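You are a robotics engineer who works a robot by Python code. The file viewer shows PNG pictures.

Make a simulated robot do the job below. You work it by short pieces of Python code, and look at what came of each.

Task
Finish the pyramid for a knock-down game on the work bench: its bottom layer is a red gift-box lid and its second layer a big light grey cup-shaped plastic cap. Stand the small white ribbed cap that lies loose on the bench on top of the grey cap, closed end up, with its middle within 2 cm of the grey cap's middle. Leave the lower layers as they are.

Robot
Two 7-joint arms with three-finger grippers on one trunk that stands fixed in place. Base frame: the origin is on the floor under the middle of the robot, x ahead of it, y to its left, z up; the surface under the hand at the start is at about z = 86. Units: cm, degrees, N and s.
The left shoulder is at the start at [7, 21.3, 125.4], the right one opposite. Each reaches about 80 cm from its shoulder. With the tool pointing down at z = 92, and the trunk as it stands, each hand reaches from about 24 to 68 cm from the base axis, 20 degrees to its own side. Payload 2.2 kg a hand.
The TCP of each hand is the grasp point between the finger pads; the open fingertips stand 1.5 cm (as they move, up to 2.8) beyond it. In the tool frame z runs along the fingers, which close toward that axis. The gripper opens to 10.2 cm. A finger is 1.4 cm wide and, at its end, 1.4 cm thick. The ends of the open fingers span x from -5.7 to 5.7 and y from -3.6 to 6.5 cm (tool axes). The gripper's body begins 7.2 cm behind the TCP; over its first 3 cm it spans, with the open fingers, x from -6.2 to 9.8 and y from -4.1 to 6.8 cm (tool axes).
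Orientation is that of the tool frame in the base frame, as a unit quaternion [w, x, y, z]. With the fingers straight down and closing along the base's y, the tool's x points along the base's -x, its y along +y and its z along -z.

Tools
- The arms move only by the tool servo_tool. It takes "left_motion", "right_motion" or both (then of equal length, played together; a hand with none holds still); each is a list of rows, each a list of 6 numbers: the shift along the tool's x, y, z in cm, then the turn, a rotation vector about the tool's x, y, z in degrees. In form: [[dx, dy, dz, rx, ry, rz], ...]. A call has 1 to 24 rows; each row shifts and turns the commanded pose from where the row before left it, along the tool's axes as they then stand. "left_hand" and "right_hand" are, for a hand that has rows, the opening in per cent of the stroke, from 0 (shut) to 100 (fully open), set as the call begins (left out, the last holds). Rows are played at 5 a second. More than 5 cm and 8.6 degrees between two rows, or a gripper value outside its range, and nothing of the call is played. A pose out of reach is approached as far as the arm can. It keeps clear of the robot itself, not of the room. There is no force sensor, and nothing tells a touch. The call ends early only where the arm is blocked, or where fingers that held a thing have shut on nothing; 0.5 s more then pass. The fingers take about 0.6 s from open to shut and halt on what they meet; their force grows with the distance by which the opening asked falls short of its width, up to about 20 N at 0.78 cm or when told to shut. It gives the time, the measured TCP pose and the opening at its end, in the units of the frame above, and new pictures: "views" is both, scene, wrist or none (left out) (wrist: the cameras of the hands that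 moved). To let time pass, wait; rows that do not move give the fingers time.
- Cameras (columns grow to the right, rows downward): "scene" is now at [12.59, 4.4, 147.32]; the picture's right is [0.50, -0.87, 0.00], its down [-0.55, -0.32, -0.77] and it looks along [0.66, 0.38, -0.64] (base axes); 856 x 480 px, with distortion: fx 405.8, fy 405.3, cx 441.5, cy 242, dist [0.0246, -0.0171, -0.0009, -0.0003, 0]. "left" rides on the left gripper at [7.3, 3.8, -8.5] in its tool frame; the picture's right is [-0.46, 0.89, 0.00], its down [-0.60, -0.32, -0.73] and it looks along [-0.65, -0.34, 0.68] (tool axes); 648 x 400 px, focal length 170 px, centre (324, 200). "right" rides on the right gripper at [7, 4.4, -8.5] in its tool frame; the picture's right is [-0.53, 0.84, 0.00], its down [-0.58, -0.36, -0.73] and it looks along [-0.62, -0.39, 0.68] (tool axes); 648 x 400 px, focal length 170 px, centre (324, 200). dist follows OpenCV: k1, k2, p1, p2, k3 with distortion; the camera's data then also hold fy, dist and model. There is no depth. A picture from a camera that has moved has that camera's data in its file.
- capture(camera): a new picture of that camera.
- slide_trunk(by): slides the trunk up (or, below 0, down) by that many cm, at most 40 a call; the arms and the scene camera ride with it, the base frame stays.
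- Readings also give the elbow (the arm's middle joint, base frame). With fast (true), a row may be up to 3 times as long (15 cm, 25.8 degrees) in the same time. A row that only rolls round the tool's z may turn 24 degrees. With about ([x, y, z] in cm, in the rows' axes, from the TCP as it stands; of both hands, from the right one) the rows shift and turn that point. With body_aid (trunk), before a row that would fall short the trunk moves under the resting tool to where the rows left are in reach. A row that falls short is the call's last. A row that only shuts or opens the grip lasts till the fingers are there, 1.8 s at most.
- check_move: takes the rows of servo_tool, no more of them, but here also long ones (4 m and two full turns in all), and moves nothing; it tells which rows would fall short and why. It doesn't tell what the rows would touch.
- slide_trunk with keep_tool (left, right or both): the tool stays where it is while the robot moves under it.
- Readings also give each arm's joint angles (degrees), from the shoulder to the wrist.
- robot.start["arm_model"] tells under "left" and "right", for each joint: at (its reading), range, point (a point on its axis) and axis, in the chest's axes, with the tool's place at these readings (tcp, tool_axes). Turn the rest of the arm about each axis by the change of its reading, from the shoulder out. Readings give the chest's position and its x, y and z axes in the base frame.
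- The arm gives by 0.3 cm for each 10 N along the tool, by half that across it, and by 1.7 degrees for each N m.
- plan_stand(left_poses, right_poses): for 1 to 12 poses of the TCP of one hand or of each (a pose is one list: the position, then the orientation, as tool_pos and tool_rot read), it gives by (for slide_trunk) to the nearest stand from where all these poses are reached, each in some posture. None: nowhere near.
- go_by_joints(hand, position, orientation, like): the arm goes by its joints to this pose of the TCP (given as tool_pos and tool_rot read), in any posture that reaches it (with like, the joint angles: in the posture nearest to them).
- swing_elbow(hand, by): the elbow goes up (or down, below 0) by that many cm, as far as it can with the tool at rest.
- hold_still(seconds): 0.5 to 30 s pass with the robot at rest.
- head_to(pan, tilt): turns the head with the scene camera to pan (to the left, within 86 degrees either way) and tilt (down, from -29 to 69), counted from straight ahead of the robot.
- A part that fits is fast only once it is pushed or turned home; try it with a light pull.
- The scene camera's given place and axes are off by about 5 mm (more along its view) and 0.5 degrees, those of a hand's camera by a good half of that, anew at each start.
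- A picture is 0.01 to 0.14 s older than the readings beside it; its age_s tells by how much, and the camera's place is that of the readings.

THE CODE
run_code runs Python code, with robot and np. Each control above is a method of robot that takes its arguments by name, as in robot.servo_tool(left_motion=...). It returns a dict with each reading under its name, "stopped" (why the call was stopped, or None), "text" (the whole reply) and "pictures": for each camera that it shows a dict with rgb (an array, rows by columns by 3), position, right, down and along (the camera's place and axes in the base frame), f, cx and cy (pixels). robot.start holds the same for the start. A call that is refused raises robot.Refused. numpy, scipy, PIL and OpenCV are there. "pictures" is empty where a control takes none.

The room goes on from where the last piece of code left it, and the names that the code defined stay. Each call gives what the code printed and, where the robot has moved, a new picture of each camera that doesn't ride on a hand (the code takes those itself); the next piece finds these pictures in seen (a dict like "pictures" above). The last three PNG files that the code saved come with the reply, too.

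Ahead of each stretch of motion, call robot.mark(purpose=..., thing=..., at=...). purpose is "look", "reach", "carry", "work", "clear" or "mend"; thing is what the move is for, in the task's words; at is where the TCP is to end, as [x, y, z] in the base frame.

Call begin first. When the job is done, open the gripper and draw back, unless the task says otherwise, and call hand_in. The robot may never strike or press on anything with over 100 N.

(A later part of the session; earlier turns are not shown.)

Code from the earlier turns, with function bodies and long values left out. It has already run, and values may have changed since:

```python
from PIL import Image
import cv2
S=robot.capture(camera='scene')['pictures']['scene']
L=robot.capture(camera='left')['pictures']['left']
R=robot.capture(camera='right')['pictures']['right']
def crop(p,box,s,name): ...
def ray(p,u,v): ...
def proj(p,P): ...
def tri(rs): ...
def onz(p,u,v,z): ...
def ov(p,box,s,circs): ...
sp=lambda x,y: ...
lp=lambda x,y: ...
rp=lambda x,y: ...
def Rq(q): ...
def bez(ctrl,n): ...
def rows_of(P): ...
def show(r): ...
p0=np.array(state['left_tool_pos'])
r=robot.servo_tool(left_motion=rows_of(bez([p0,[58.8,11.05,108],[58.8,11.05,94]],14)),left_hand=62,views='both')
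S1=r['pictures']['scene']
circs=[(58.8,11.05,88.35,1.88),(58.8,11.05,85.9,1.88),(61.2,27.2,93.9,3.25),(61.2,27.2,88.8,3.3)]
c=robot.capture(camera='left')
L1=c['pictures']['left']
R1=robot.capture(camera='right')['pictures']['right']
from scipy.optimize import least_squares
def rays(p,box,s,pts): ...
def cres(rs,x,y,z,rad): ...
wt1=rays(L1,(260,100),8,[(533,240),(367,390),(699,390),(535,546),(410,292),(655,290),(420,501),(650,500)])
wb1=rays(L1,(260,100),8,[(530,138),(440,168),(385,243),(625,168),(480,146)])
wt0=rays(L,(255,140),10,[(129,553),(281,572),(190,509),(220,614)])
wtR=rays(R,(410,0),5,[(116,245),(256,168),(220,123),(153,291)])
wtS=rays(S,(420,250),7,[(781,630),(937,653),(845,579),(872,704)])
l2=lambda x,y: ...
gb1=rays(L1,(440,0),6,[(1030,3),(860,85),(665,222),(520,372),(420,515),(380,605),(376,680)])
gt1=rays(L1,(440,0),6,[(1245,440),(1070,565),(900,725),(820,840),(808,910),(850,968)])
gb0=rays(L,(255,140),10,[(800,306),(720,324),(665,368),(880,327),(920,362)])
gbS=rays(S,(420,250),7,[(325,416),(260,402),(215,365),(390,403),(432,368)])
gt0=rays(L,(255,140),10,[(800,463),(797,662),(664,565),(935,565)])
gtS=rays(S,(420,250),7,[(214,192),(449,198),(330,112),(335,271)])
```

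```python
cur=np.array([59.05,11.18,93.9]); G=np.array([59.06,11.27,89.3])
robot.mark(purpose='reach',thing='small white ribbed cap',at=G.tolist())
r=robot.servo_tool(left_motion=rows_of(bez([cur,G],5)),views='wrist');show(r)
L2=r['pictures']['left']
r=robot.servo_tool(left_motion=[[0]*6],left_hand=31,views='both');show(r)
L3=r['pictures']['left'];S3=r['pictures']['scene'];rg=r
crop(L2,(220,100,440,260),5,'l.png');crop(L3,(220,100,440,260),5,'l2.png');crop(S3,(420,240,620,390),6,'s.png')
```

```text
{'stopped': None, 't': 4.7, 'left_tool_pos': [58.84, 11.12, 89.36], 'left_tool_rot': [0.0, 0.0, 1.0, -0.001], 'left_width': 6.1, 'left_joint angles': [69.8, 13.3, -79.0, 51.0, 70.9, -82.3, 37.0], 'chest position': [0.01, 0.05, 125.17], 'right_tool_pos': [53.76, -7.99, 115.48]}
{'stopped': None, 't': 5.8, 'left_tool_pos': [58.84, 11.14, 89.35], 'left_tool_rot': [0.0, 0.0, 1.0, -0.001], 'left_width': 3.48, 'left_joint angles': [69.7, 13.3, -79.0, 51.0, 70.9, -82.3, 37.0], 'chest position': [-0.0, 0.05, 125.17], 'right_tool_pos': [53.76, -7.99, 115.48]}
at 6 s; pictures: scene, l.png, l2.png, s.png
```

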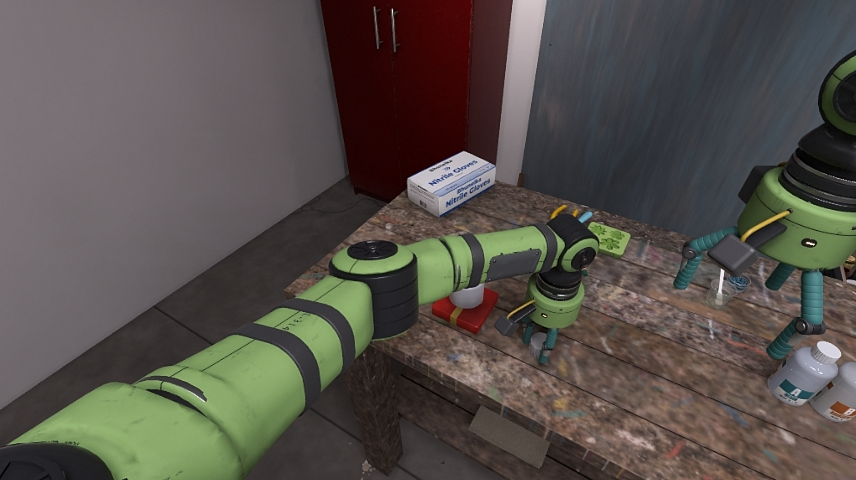

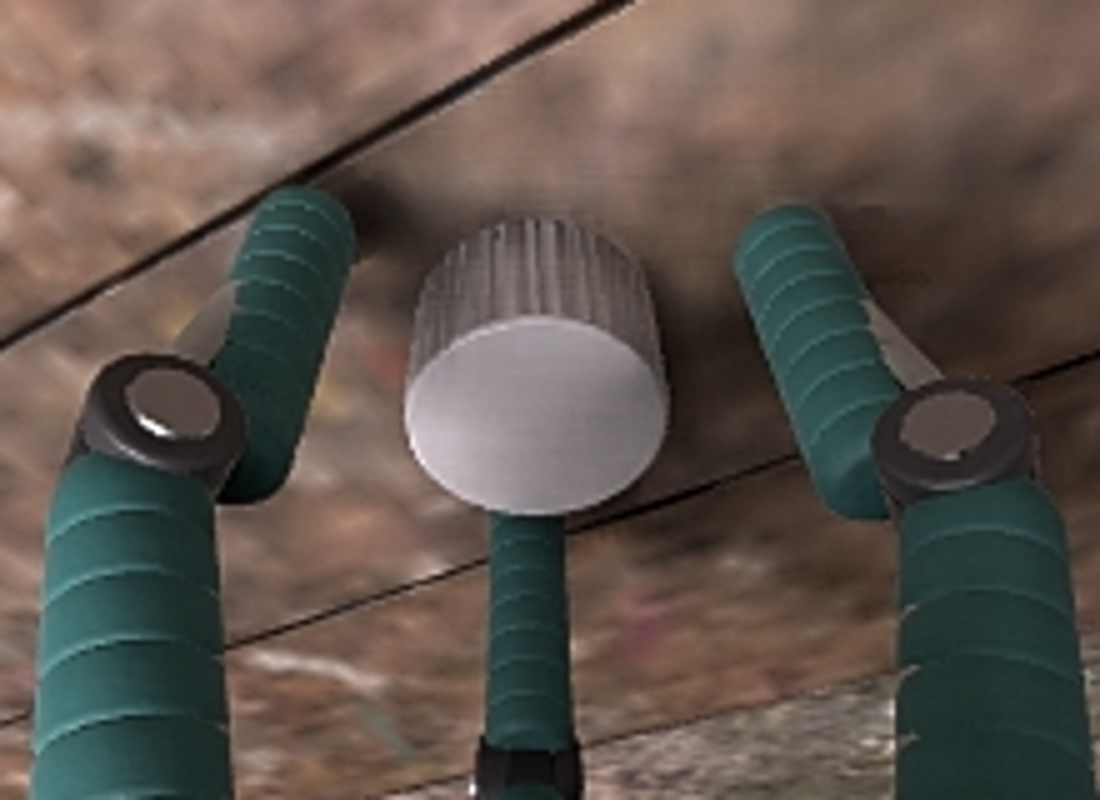

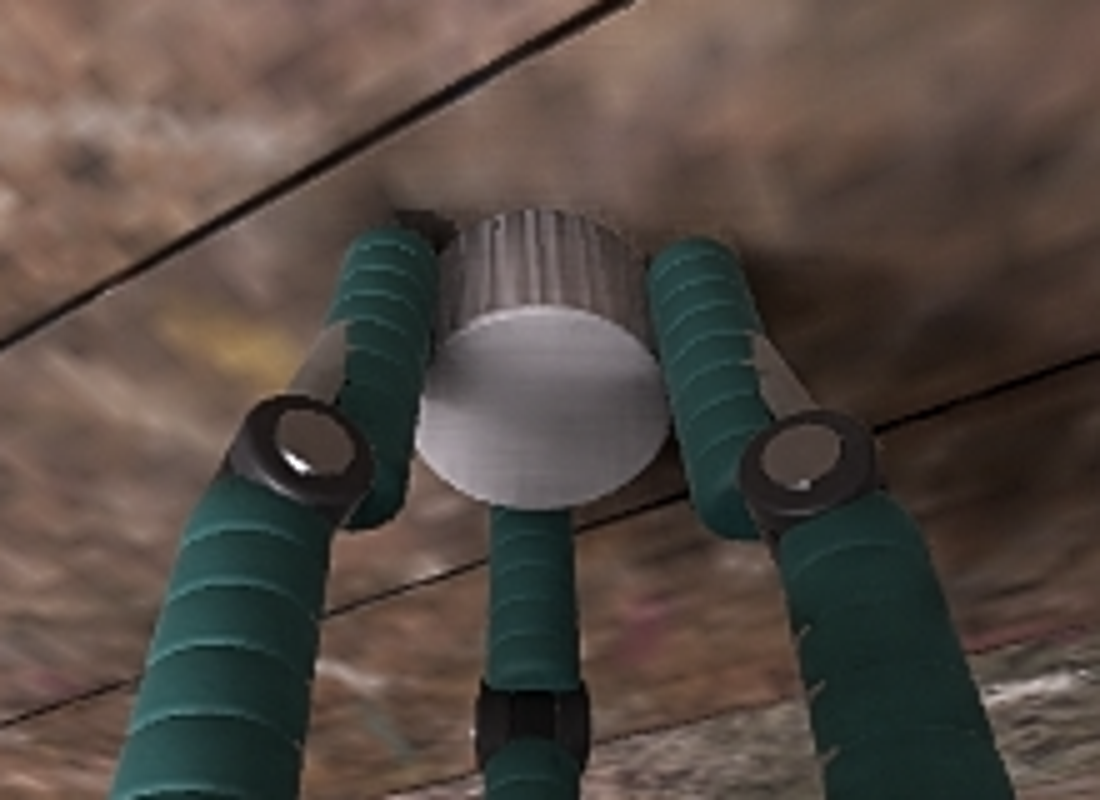

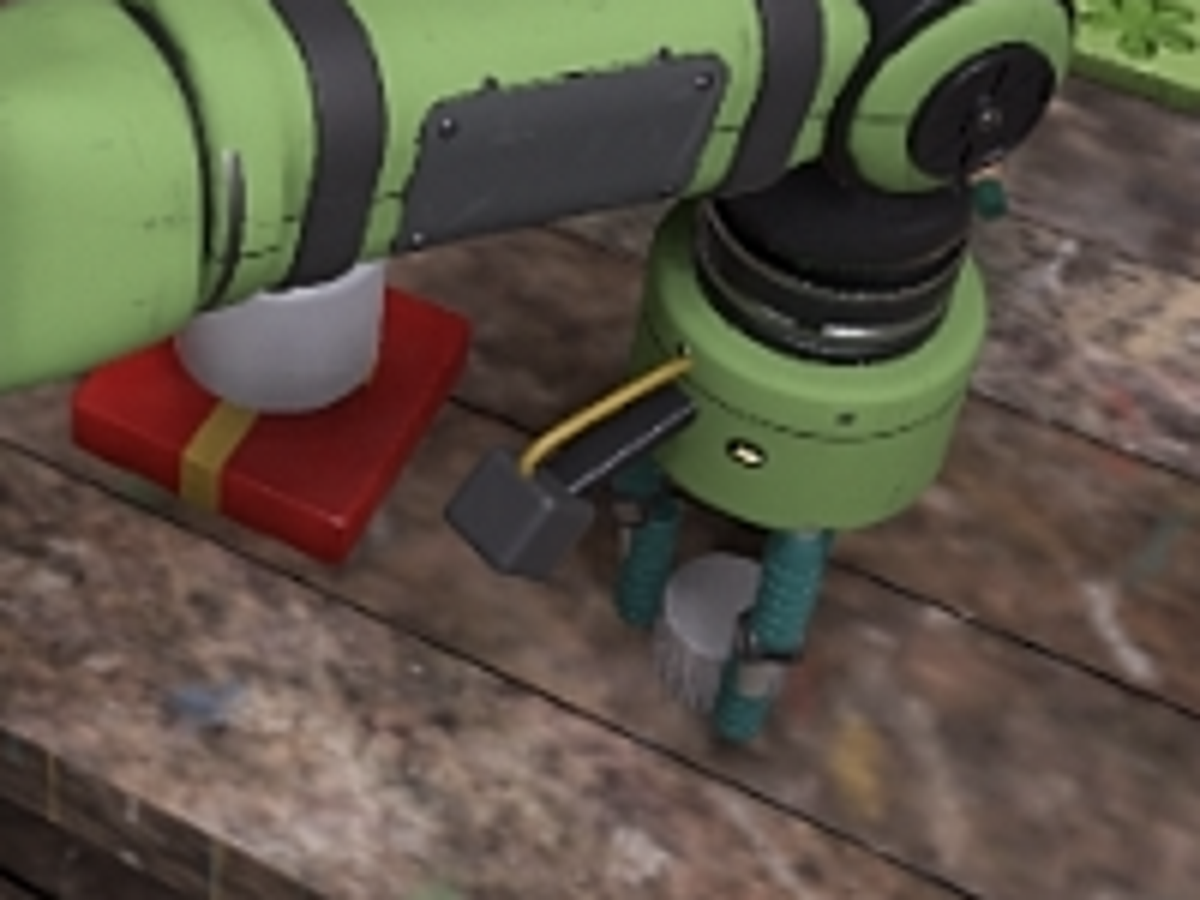

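```python
cur=np.array([58.9,11.17,89.35]); H=np.array([61.0,27.25,99.7])
P=bez([cur,[58.9,11.17,102],[59.8,18,104],[61,27.25,104],H],14);print(P.round(1))
robot.mark(purpose='carry',thing='small white ribbed cap',at=[61.0,27.25,97.6])
r=robot.servo_tool(left_motion=rows_of(P),views='both');show(r);rh=r
L4=robot.capture(camera='left')['pictures']['left'];S4=r['pictures']['scene']
print(L2['position'],L3['position'],L4['position'],S4['position'])
crop(L4,(220,80,440,260),5,'l.png');crop(S4,(410,220,530,340),8,'s.png');crop(L3,(400,0,648,260),4,'l2.png')
```

```text
[[ 58.9  11.2  89.4]
 [ 58.9  11.2  89.7]
 [ 58.9  11.2  90.8]
 [ 58.9  11.3  92.5]
 [ 59.   11.7  94.5]
 [ 59.1  12.5  96.9]
 [ 59.3  13.9  99.2]
 [ 59.5  16.  101. ]
 [ 59.9  18.5 102.2]
 [ 60.2  21.1 102.8]
 [ 60.5  23.5 102.7]
 [ 60.8  25.5 102.1]
 [ 60.9  26.8 101.1]
 [ 61.   27.2 100.1]
 [ 61.   27.2  99.7]]
{'stopped': None, 't': 9.1, 'left_tool_pos': [61.09, 27.15, 99.71], 'left_tool_rot': [0.0, 0.0, 1.0, -0.001], 'left_width': 3.43, 'left_joint angles': [78.2, 30.6, -73.3, 53.0, 75.6, -92.2, 20.6], 'chest position': [-0.11, -0.03, 125.53], 'right_tool_pos': [53.75, -7.99, 115.48]}
[51.51 15.04 97.94] [51.51 15.06 97.92] [ 53.72  30.99 108.17] [ 12.59   4.41 147.39]
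at 9 s; pictures: scene, l.png, s.png, l2.png
```

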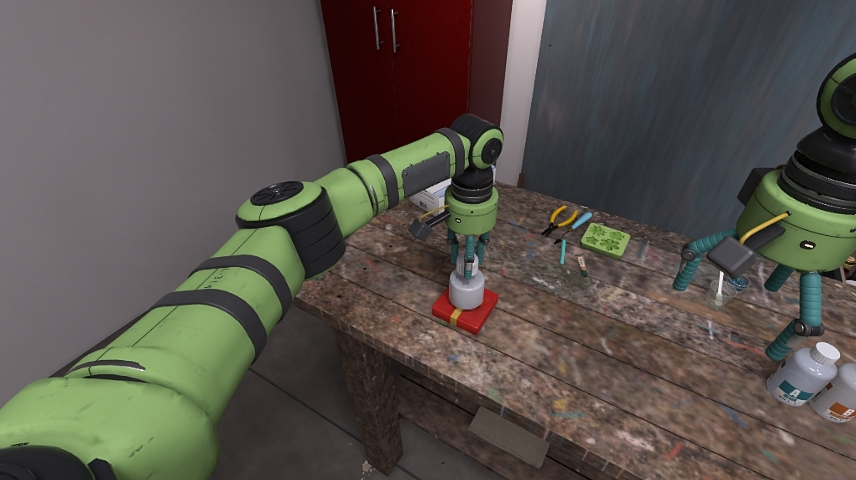

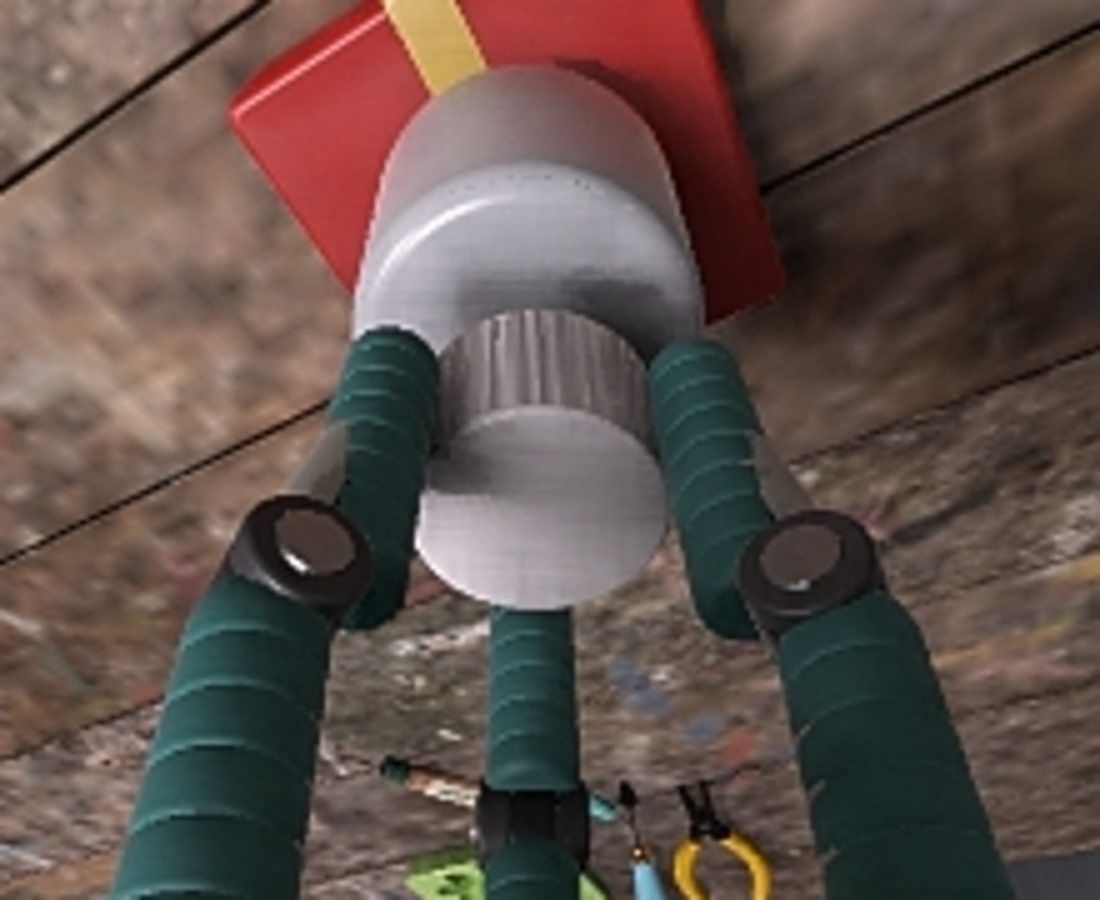

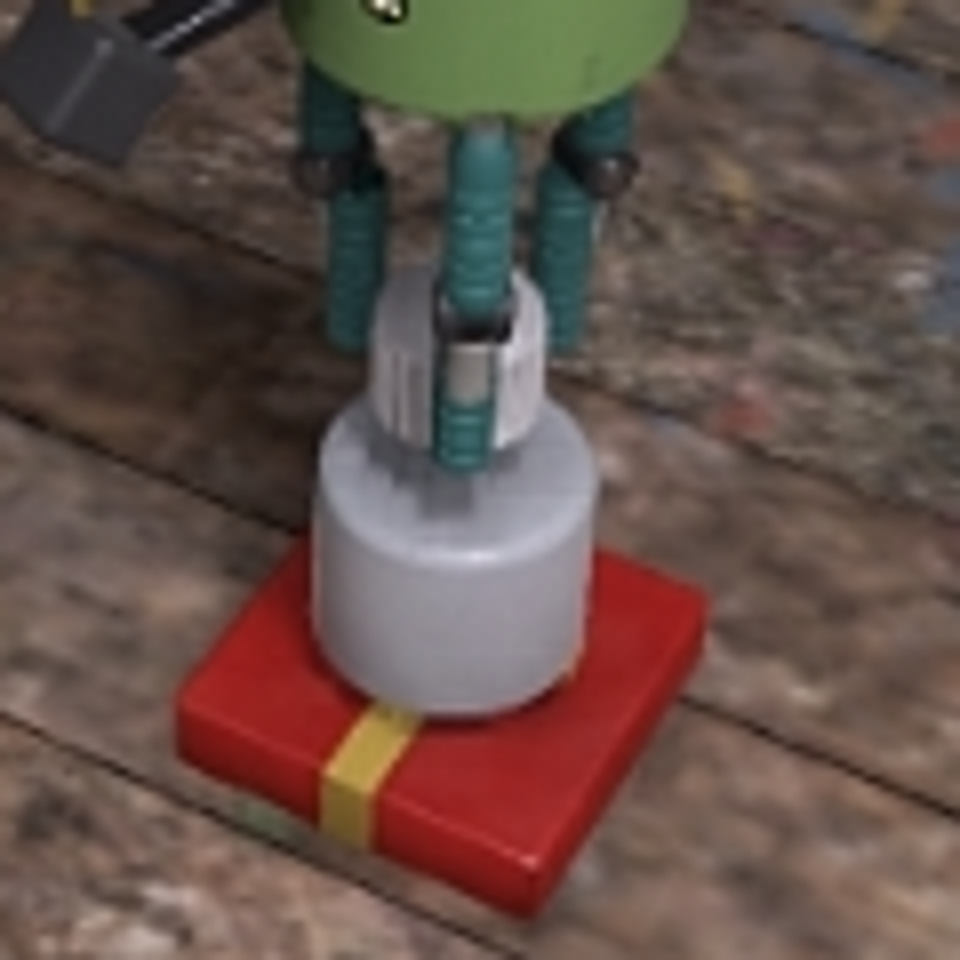

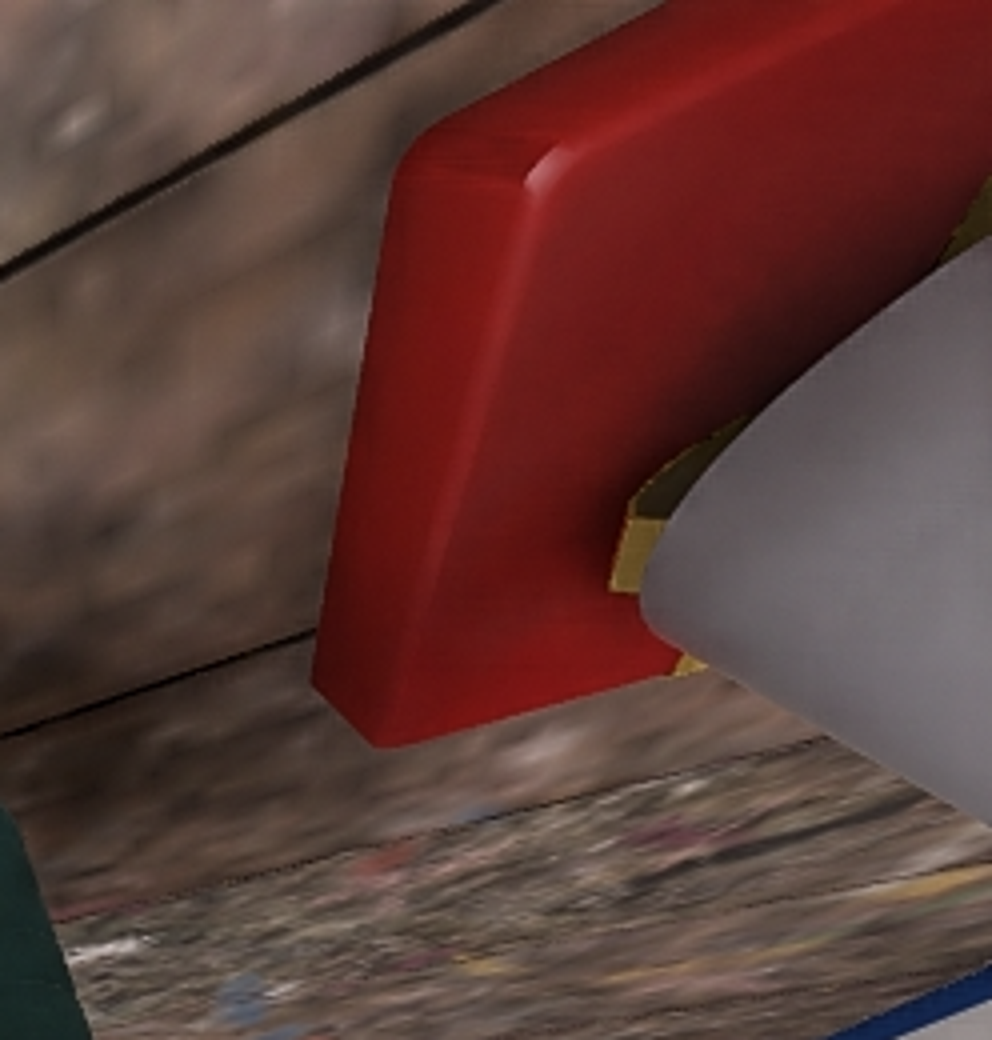

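```python
gb4=rays(L4,(220,80),5,[(530,64),(488,69),(432,96),(395,142),(600,82),(650,135)])
gt4=rays(L4,(220,80),5,[(548,177),(510,175),(460,186),(432,200),(590,186)])
gb3=rays(L3,(400,0),4,[(990,237),(860,322),(750,420),(668,520),(642,590)])
for nm,b in (('1+4',gb1+gb4),('0134',gb0+gb1+gb3+gb4)):
    f=least_squares(lambda v:cres(b,*v),[61,27,89.5,3.3]);print(nm,'bot',f.x.round(2),np.abs(f.fun).max().round(2))
for nm,b in (('1+4',gt1+gt4),('014',gt0+gt1+gt4)):
    f=least_squares(lambda v:cres(b,*v),[61,27,94.3,3.]);print(nm,'top',f.x.round(2),np.abs(f.fun).max().round(2))
wt4=rays(L4,(220,80),5,[(543,405),(416,525),(670,520),(543,609),(470,428),(620,430),(460,588),(630,585)])
wb4=rays(L4,(220,80),5,[(540,309),(480,322),(445,352),(600,323)])
for z in (98.6,98.8,99.0):
    f=least_squares(lambda v:cres(wt4,v[0],v[1],z,v[2])+cres(wb4,v[0],v[1],v[3],v[2]+.02),[61,27,1.9,96.4]);print('white',z,f.x.round(2),np.abs(f.fun).max().round(2))
# bench height by plane sweep between left-camera views
def warp(p,z,xs,ys):
    X,Y=np.meshgrid(xs,ys);q=proj(p,np.stack([X.ravel(),Y.ravel(),np.full(X.size,z)],1)).astype(np.float32)
    g=np.log(cv2.cvtColor(p['rgb'],cv2.COLOR_RGB2GRAY).astype(np.float32)+10)
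    w=cv2.remap(g,q[:,0].reshape(X.shape),q[:,1].reshape(X.shape),cv2.INTER_LINEAR);return w-cv2.GaussianBlur(w,(0,0),8)
xs=np.arange(47,55,.08);ys=np.arange(11,19,.08)
zs=np.arange(85,87.2,.05)
for nm,a,b in (('1-2',L1,L2),('2-4',L2,L4),('1-4',L1,L4),('0-2',L,L2),('0-4',L,L4)):
    xs=np.arange(52.5,56.5,.08);ys=np.arange(13,19,.08)
    sc=[np.corrcoef(warp(a,z,xs,ys).ravel(),warp(b,z,xs,ys).ravel())[0,1] for z in zs];print(nm,zs[np.argmax(sc)].round(2),np.max(sc).round(2))
l3=lambda x,y: rays(L3,(400,0),4,[(x,y)])[0]; l4=lambda x,y: rays(L4,(220,80),5,[(x,y)])[0]
print(tri([l2(200,190),l3(542,170),l4(236,113),lp(523,318)]))
print(tri([l2(88,180),l3(408,150),lp(524,268)]))
print(tri([l2(352,592),l3(630,518)]))
ov(L4,(220,80,440,260),5,[(60.95,27.28,94.37,2.98),(60.95,27.28,89.55,3.3)]).save('l.png')
```

```text
1+4 bot [60.93 27.26 89.54  3.22] 0.03
0134 bot [60.93 27.33 89.42  3.22] 0.17
1+4 top [60.96 27.25 94.47  3.06] 0.05
014 top [60.92 27.28 94.37  2.98] 0.19
white 98.6 [61.36 27.32  1.95 95.94] 0.07
white 98.8 [61.2  27.4   1.91 96.19] 0.07
white 99.0 [61.04 27.48  1.87 96.45] 0.07
1-2 85.35 0.93
2-4 85.85 0.51
1-4 86.2 0.56
0-2 85.65 0.34
0-4 85.75 0.75
(array([56.34394227, 22.6626363 , 88.0475879 ]), [np.float64(0.03131162355218423), np.float64(0.01035942030036454), np.float64(0.025156531500189268), np.float64(0.04803171799054121)])
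(array([56.26162228, 22.57598554, 86.13571084]), [np.float64(0.045425529044647396), np.float64(0.022936787953886942), np.float64(0.03392641957071891)])
(array([60.82885182, 24.07322591, 89.02500705]), [np.float64(0.013320065136540124), np.float64(0.01332006513655341)])
at 9 s; pictures: l.png
```

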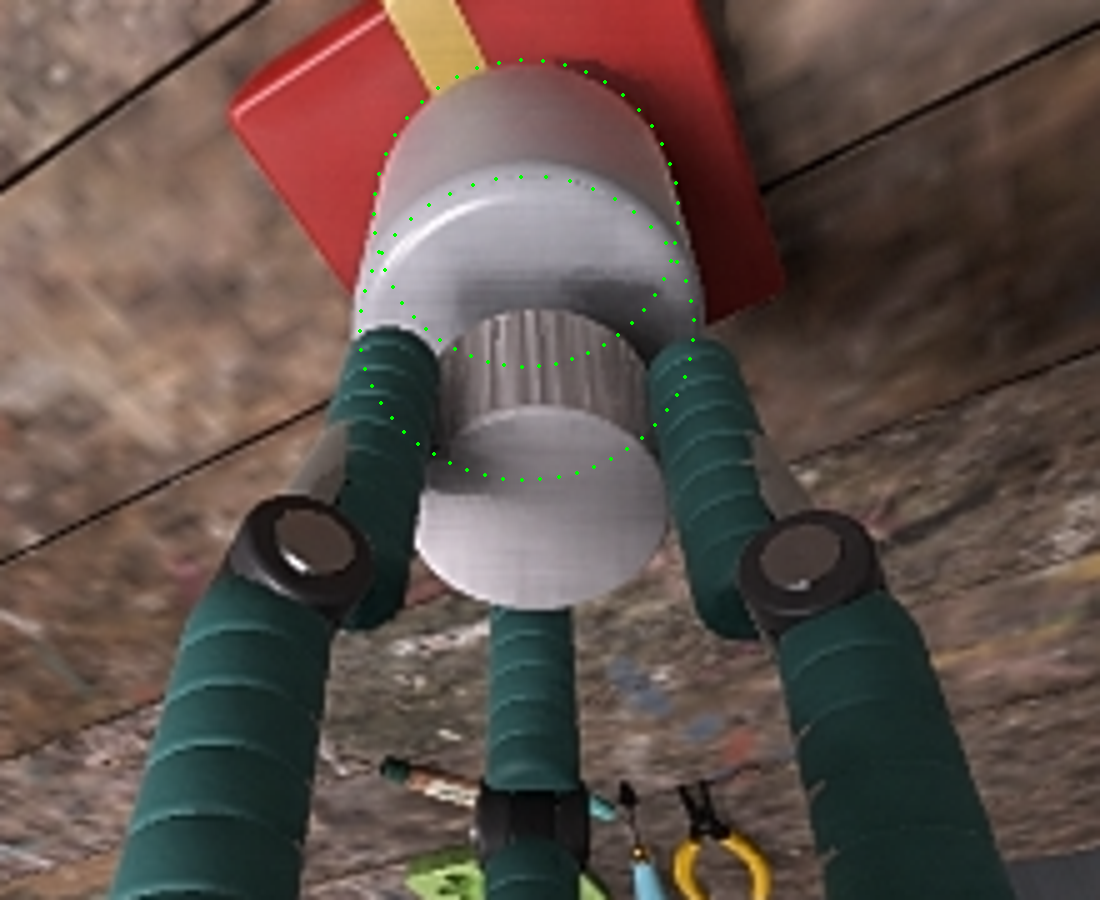

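```python
cur=np.array([61.05,27.18,99.7]); T=cur+[-0.15,-0.12,-1.95]
robot.mark(purpose='carry',thing='small white ribbed cap',at=T.round(2).tolist())
r=robot.servo_tool(left_motion=rows_of(bez([cur,T],5)),views='both');show(r)
L5=robot.capture(camera='left')['pictures']['left'];S5=r['pictures']['scene'];print(L5['position'])
crop(L5,(220,80,440,260),5,'l.png');crop(S5,(410,220,530,340),8,'s.png')
ov(L5,(220,80,440,260),5,[(60.95,27.27,94.42,3.02),(60.95,27.27,94.42,1.9),(60.93,27.27,89.54,3.22)]).save('l2.png')
```

```text
{'stopped': None, 't': 10.4, 'left_tool_pos': [60.97, 26.92, 97.83], 'left_tool_rot': [0.0, 0.0, 1.0, -0.001], 'left_width': 3.43, 'left_joint angles': [76.3, 30.3, -73.4, 52.3, 74.9, -90.3, 20.3], 'chest position': [-0.11, -0.04, 125.53], 'right_tool_pos': [53.75, -7.99, 115.48]}
[ 53.59  30.93 106.42]
at 10 s; pictures: scene, l.png, s.png, l2.png
```

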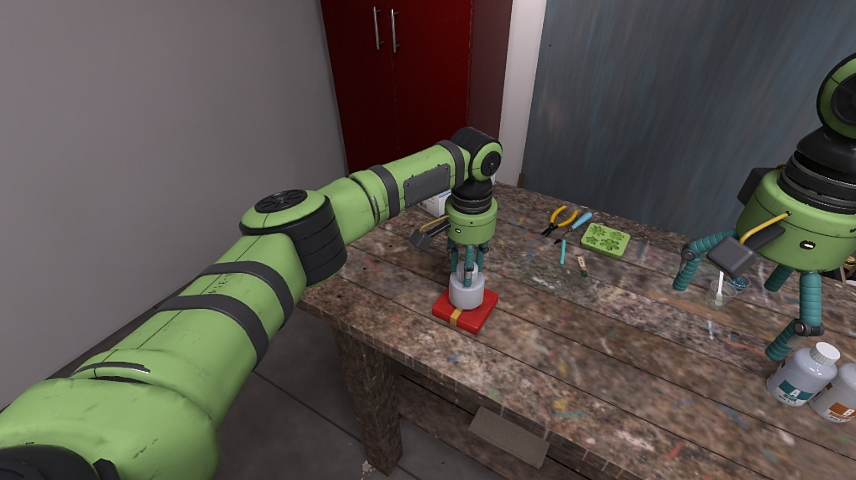

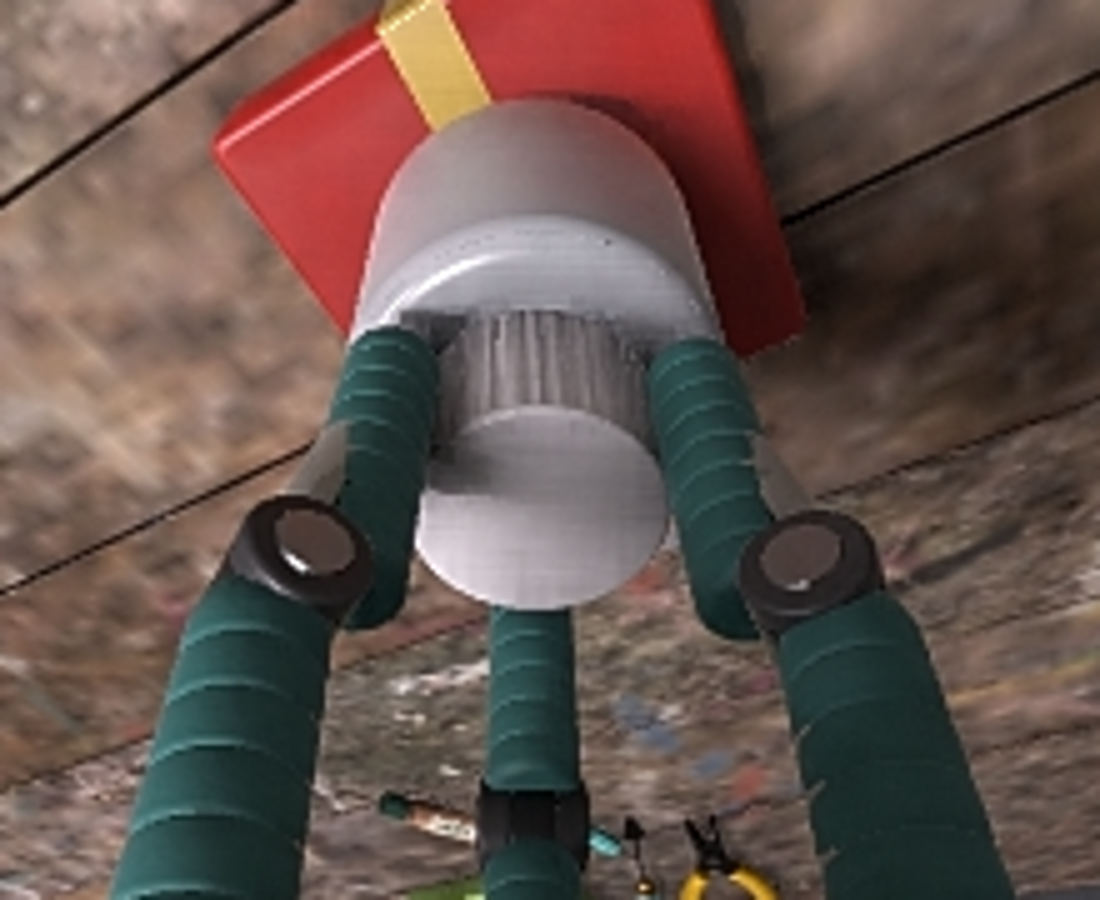

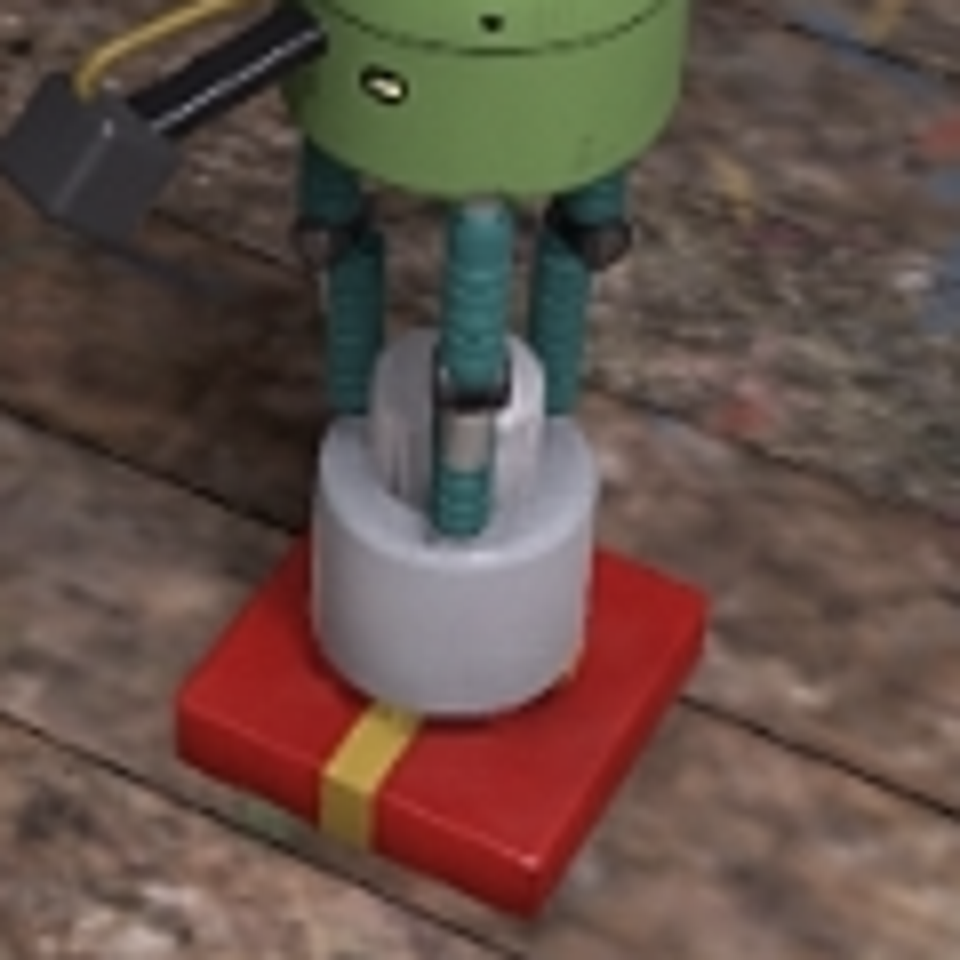

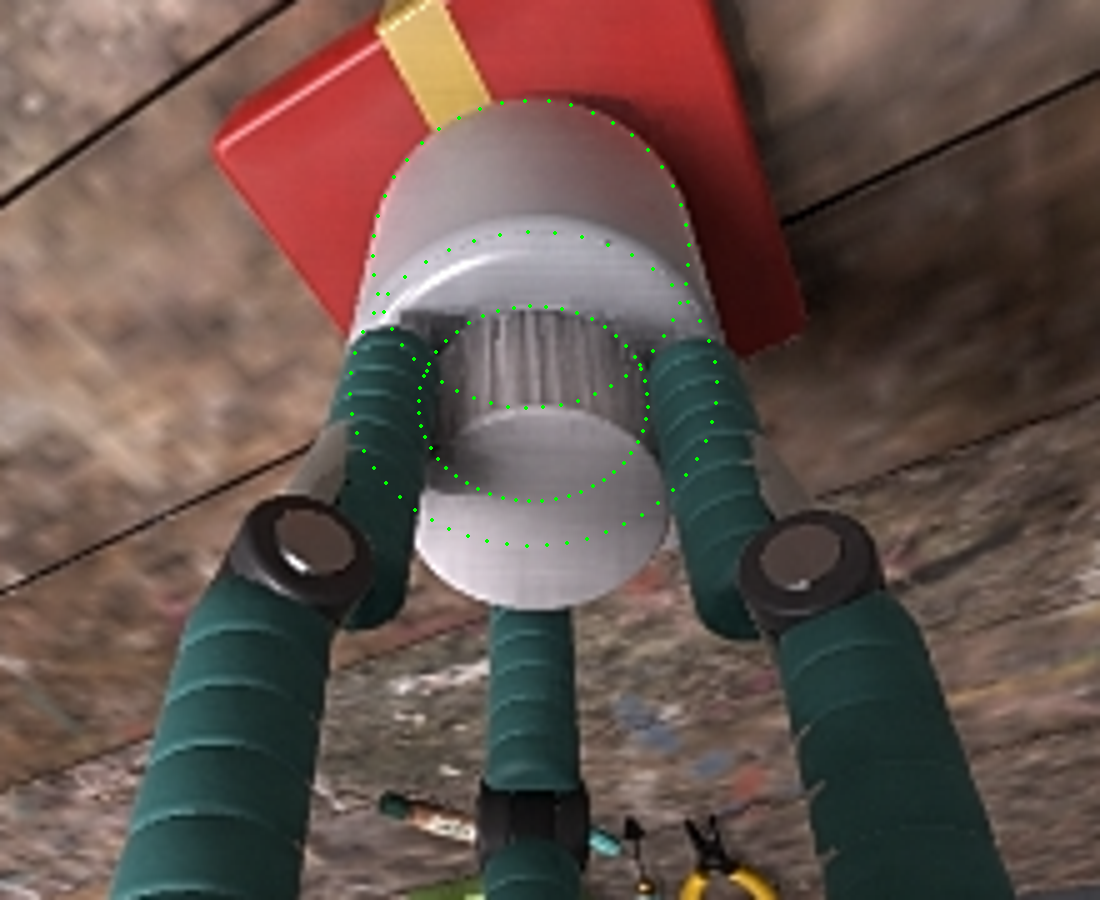

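```python
cur=np.array([60.93,27.0,97.83]); E=np.array([53,30,110.])
robot.mark(purpose='clear',thing='small white ribbed cap',at=E.tolist())
r=robot.servo_tool(left_motion=[[0]*6],left_hand=70);show(r)
if r['left_width']>6 and not r['stopped']:
    r=robot.servo_tool(left_motion=rows_of(bez([cur,cur+[0,0,7],cur+[0,0,11],E],9)),left_hand=100,views='both');show(r)
L6=robot.capture(camera='left')['pictures']['left'];S6=robot.capture(camera='scene')['pictures']['scene']
crop(L6,(240,100,400,240),7,'l.png');crop(S6,(410,220,530,340),8,'s.png')
```

```text
{'stopped': None, 't': 11.2, 'left_tool_pos': [60.98, 26.92, 97.82], 'left_tool_rot': [0.0, 0.0, 1.0, -0.001], 'left_width': 6.97, 'left_joint angles': [76.3, 30.3, -73.4, 52.3, 74.9, -90.3, 20.3], 'chest position': [-0.11, -0.04, 125.53], 'right_tool_pos': [53.75, -8.0, 115.48]}
{'stopped': None, 't': 13.4, 'left_tool_pos': [52.7, 29.97, 109.97], 'left_tool_rot': [0.001, 0.0, 1.0, -0.001], 'left_width': 9.97, 'left_joint angles': [83.4, 49.0, -68.4, 83.8, 83.6, -105.9, 33.1], 'chest position': [-0.13, -0.03, 125.49], 'right_tool_pos': [53.74, -7.98, 115.48]}
at 13 s; pictures: scene, l.png, s.png
```

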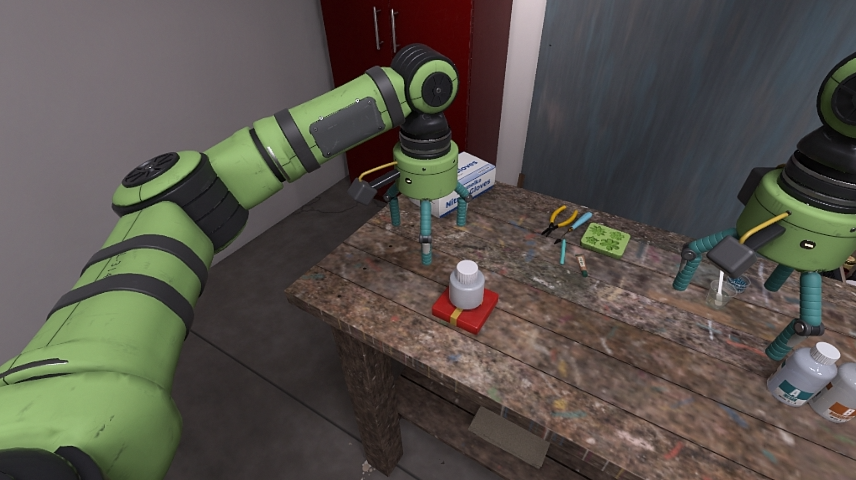

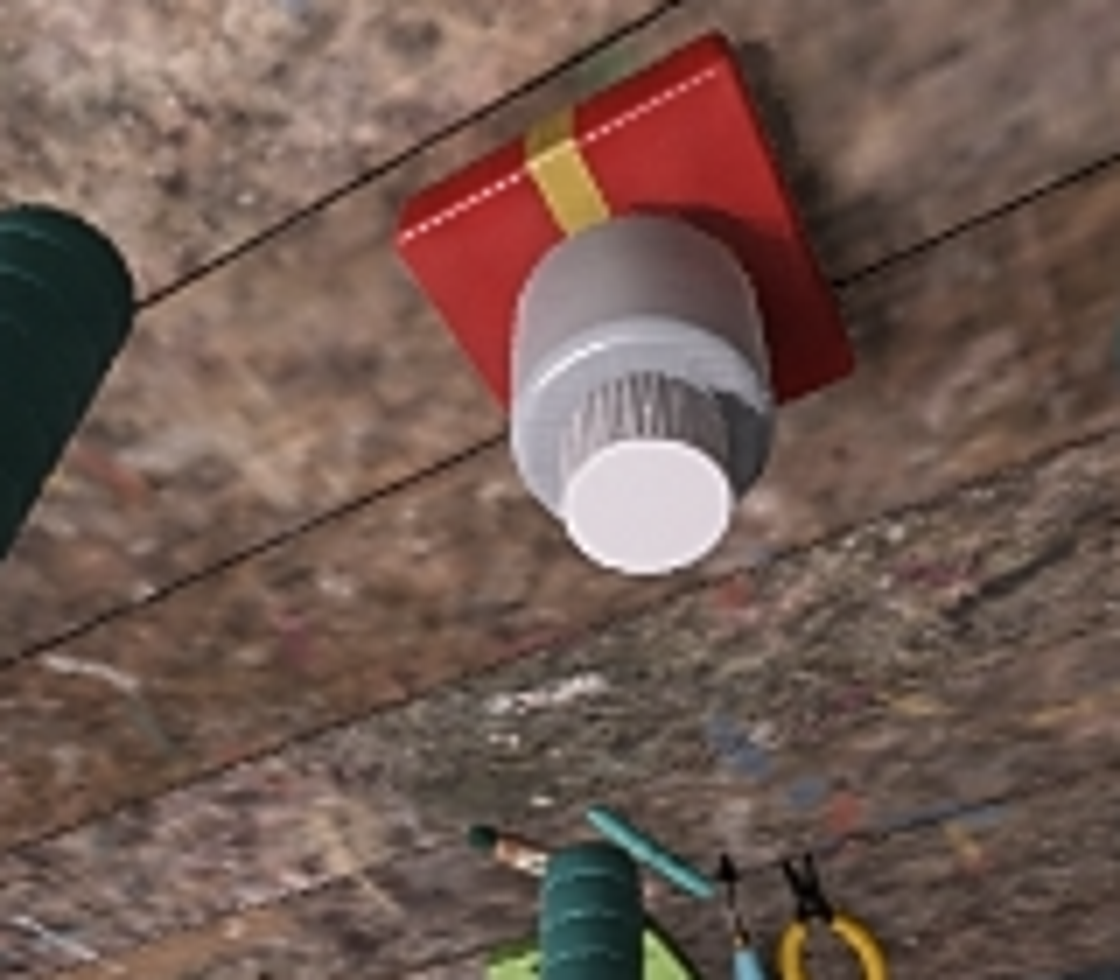

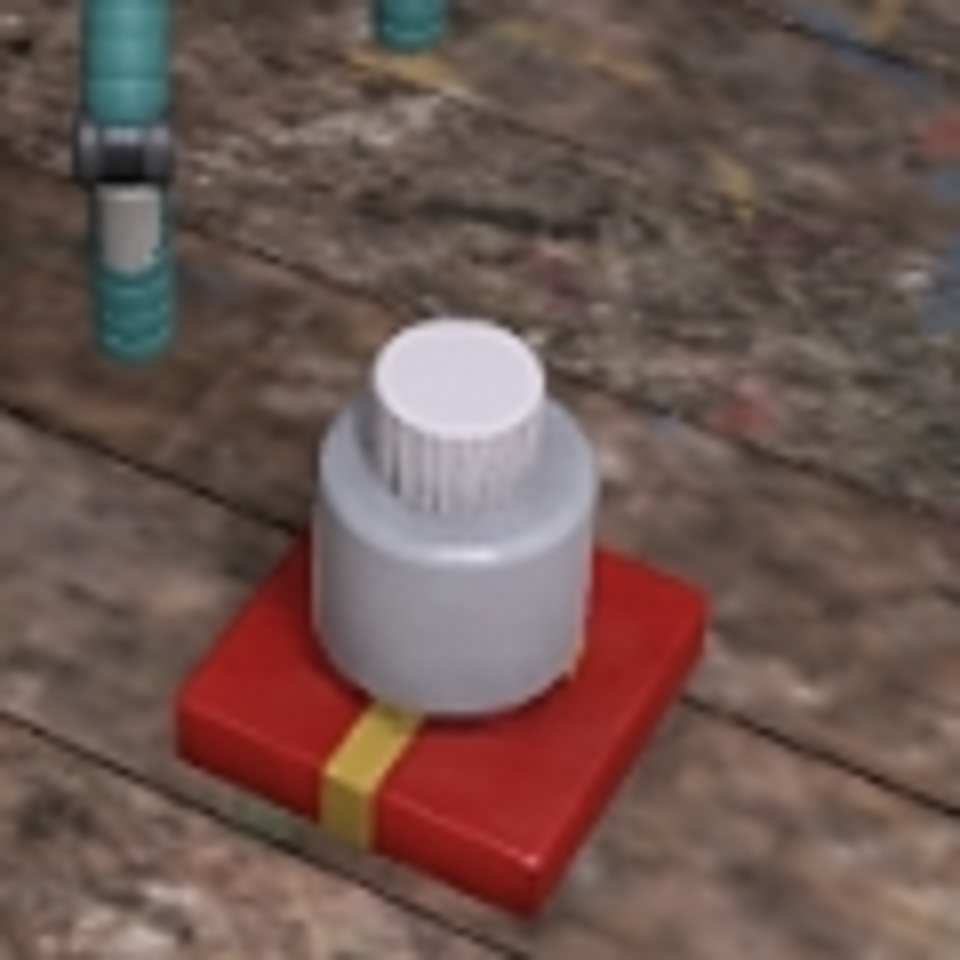

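```python
wt6=rays(L6,(240,100),7,[(650,439),(565,508),(732,503),(645,575)])
gb6=rays(L6,(240,100),7,[(645,213),(608,218),(568,238),(530,278),(700,229),(740,270)])
print(least_squares(lambda v:cres(wt6,v[0],v[1],96.95,v[2]),[61,27,1.9]).x.round(2))
print(least_squares(lambda v:cres(gb6,v[0],v[1],89.54,3.22),[61,27]).x.round(2))
a=np.hstack([S['rgb'][245:340,420:515],S6['rgb'][245:340,420:515]]);Image.fromarray(a).resize((190*6,95*6),Image.BICUBIC).save('s.png')
```

```text
[61.04 27.31  1.9 ]
[60.86 27.32]
at 13 s; pictures: s.png
```

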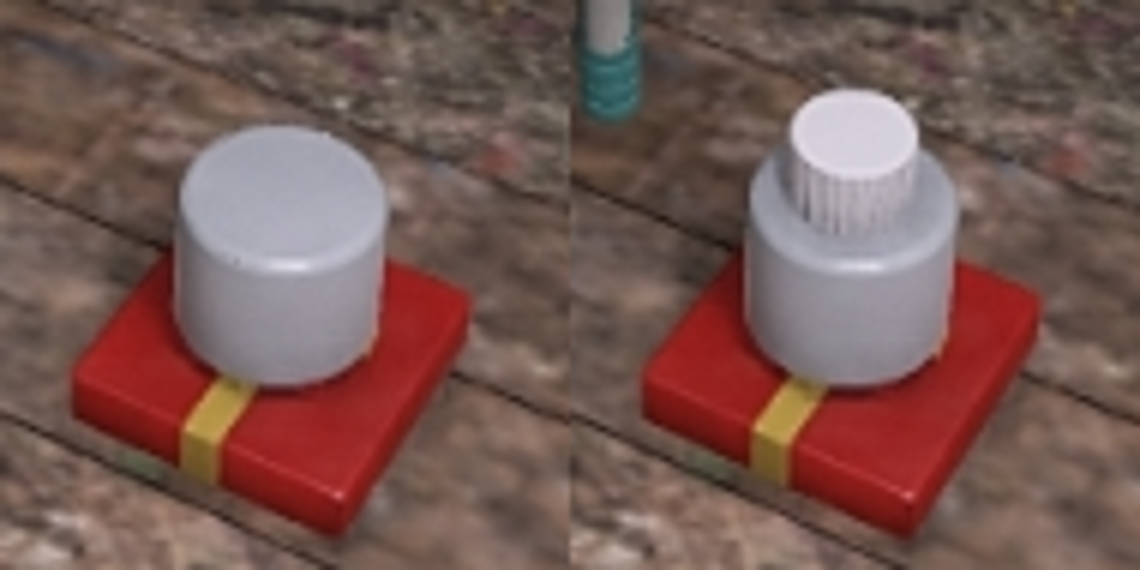

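Request:
hand_in()

```text
Handed in.
```

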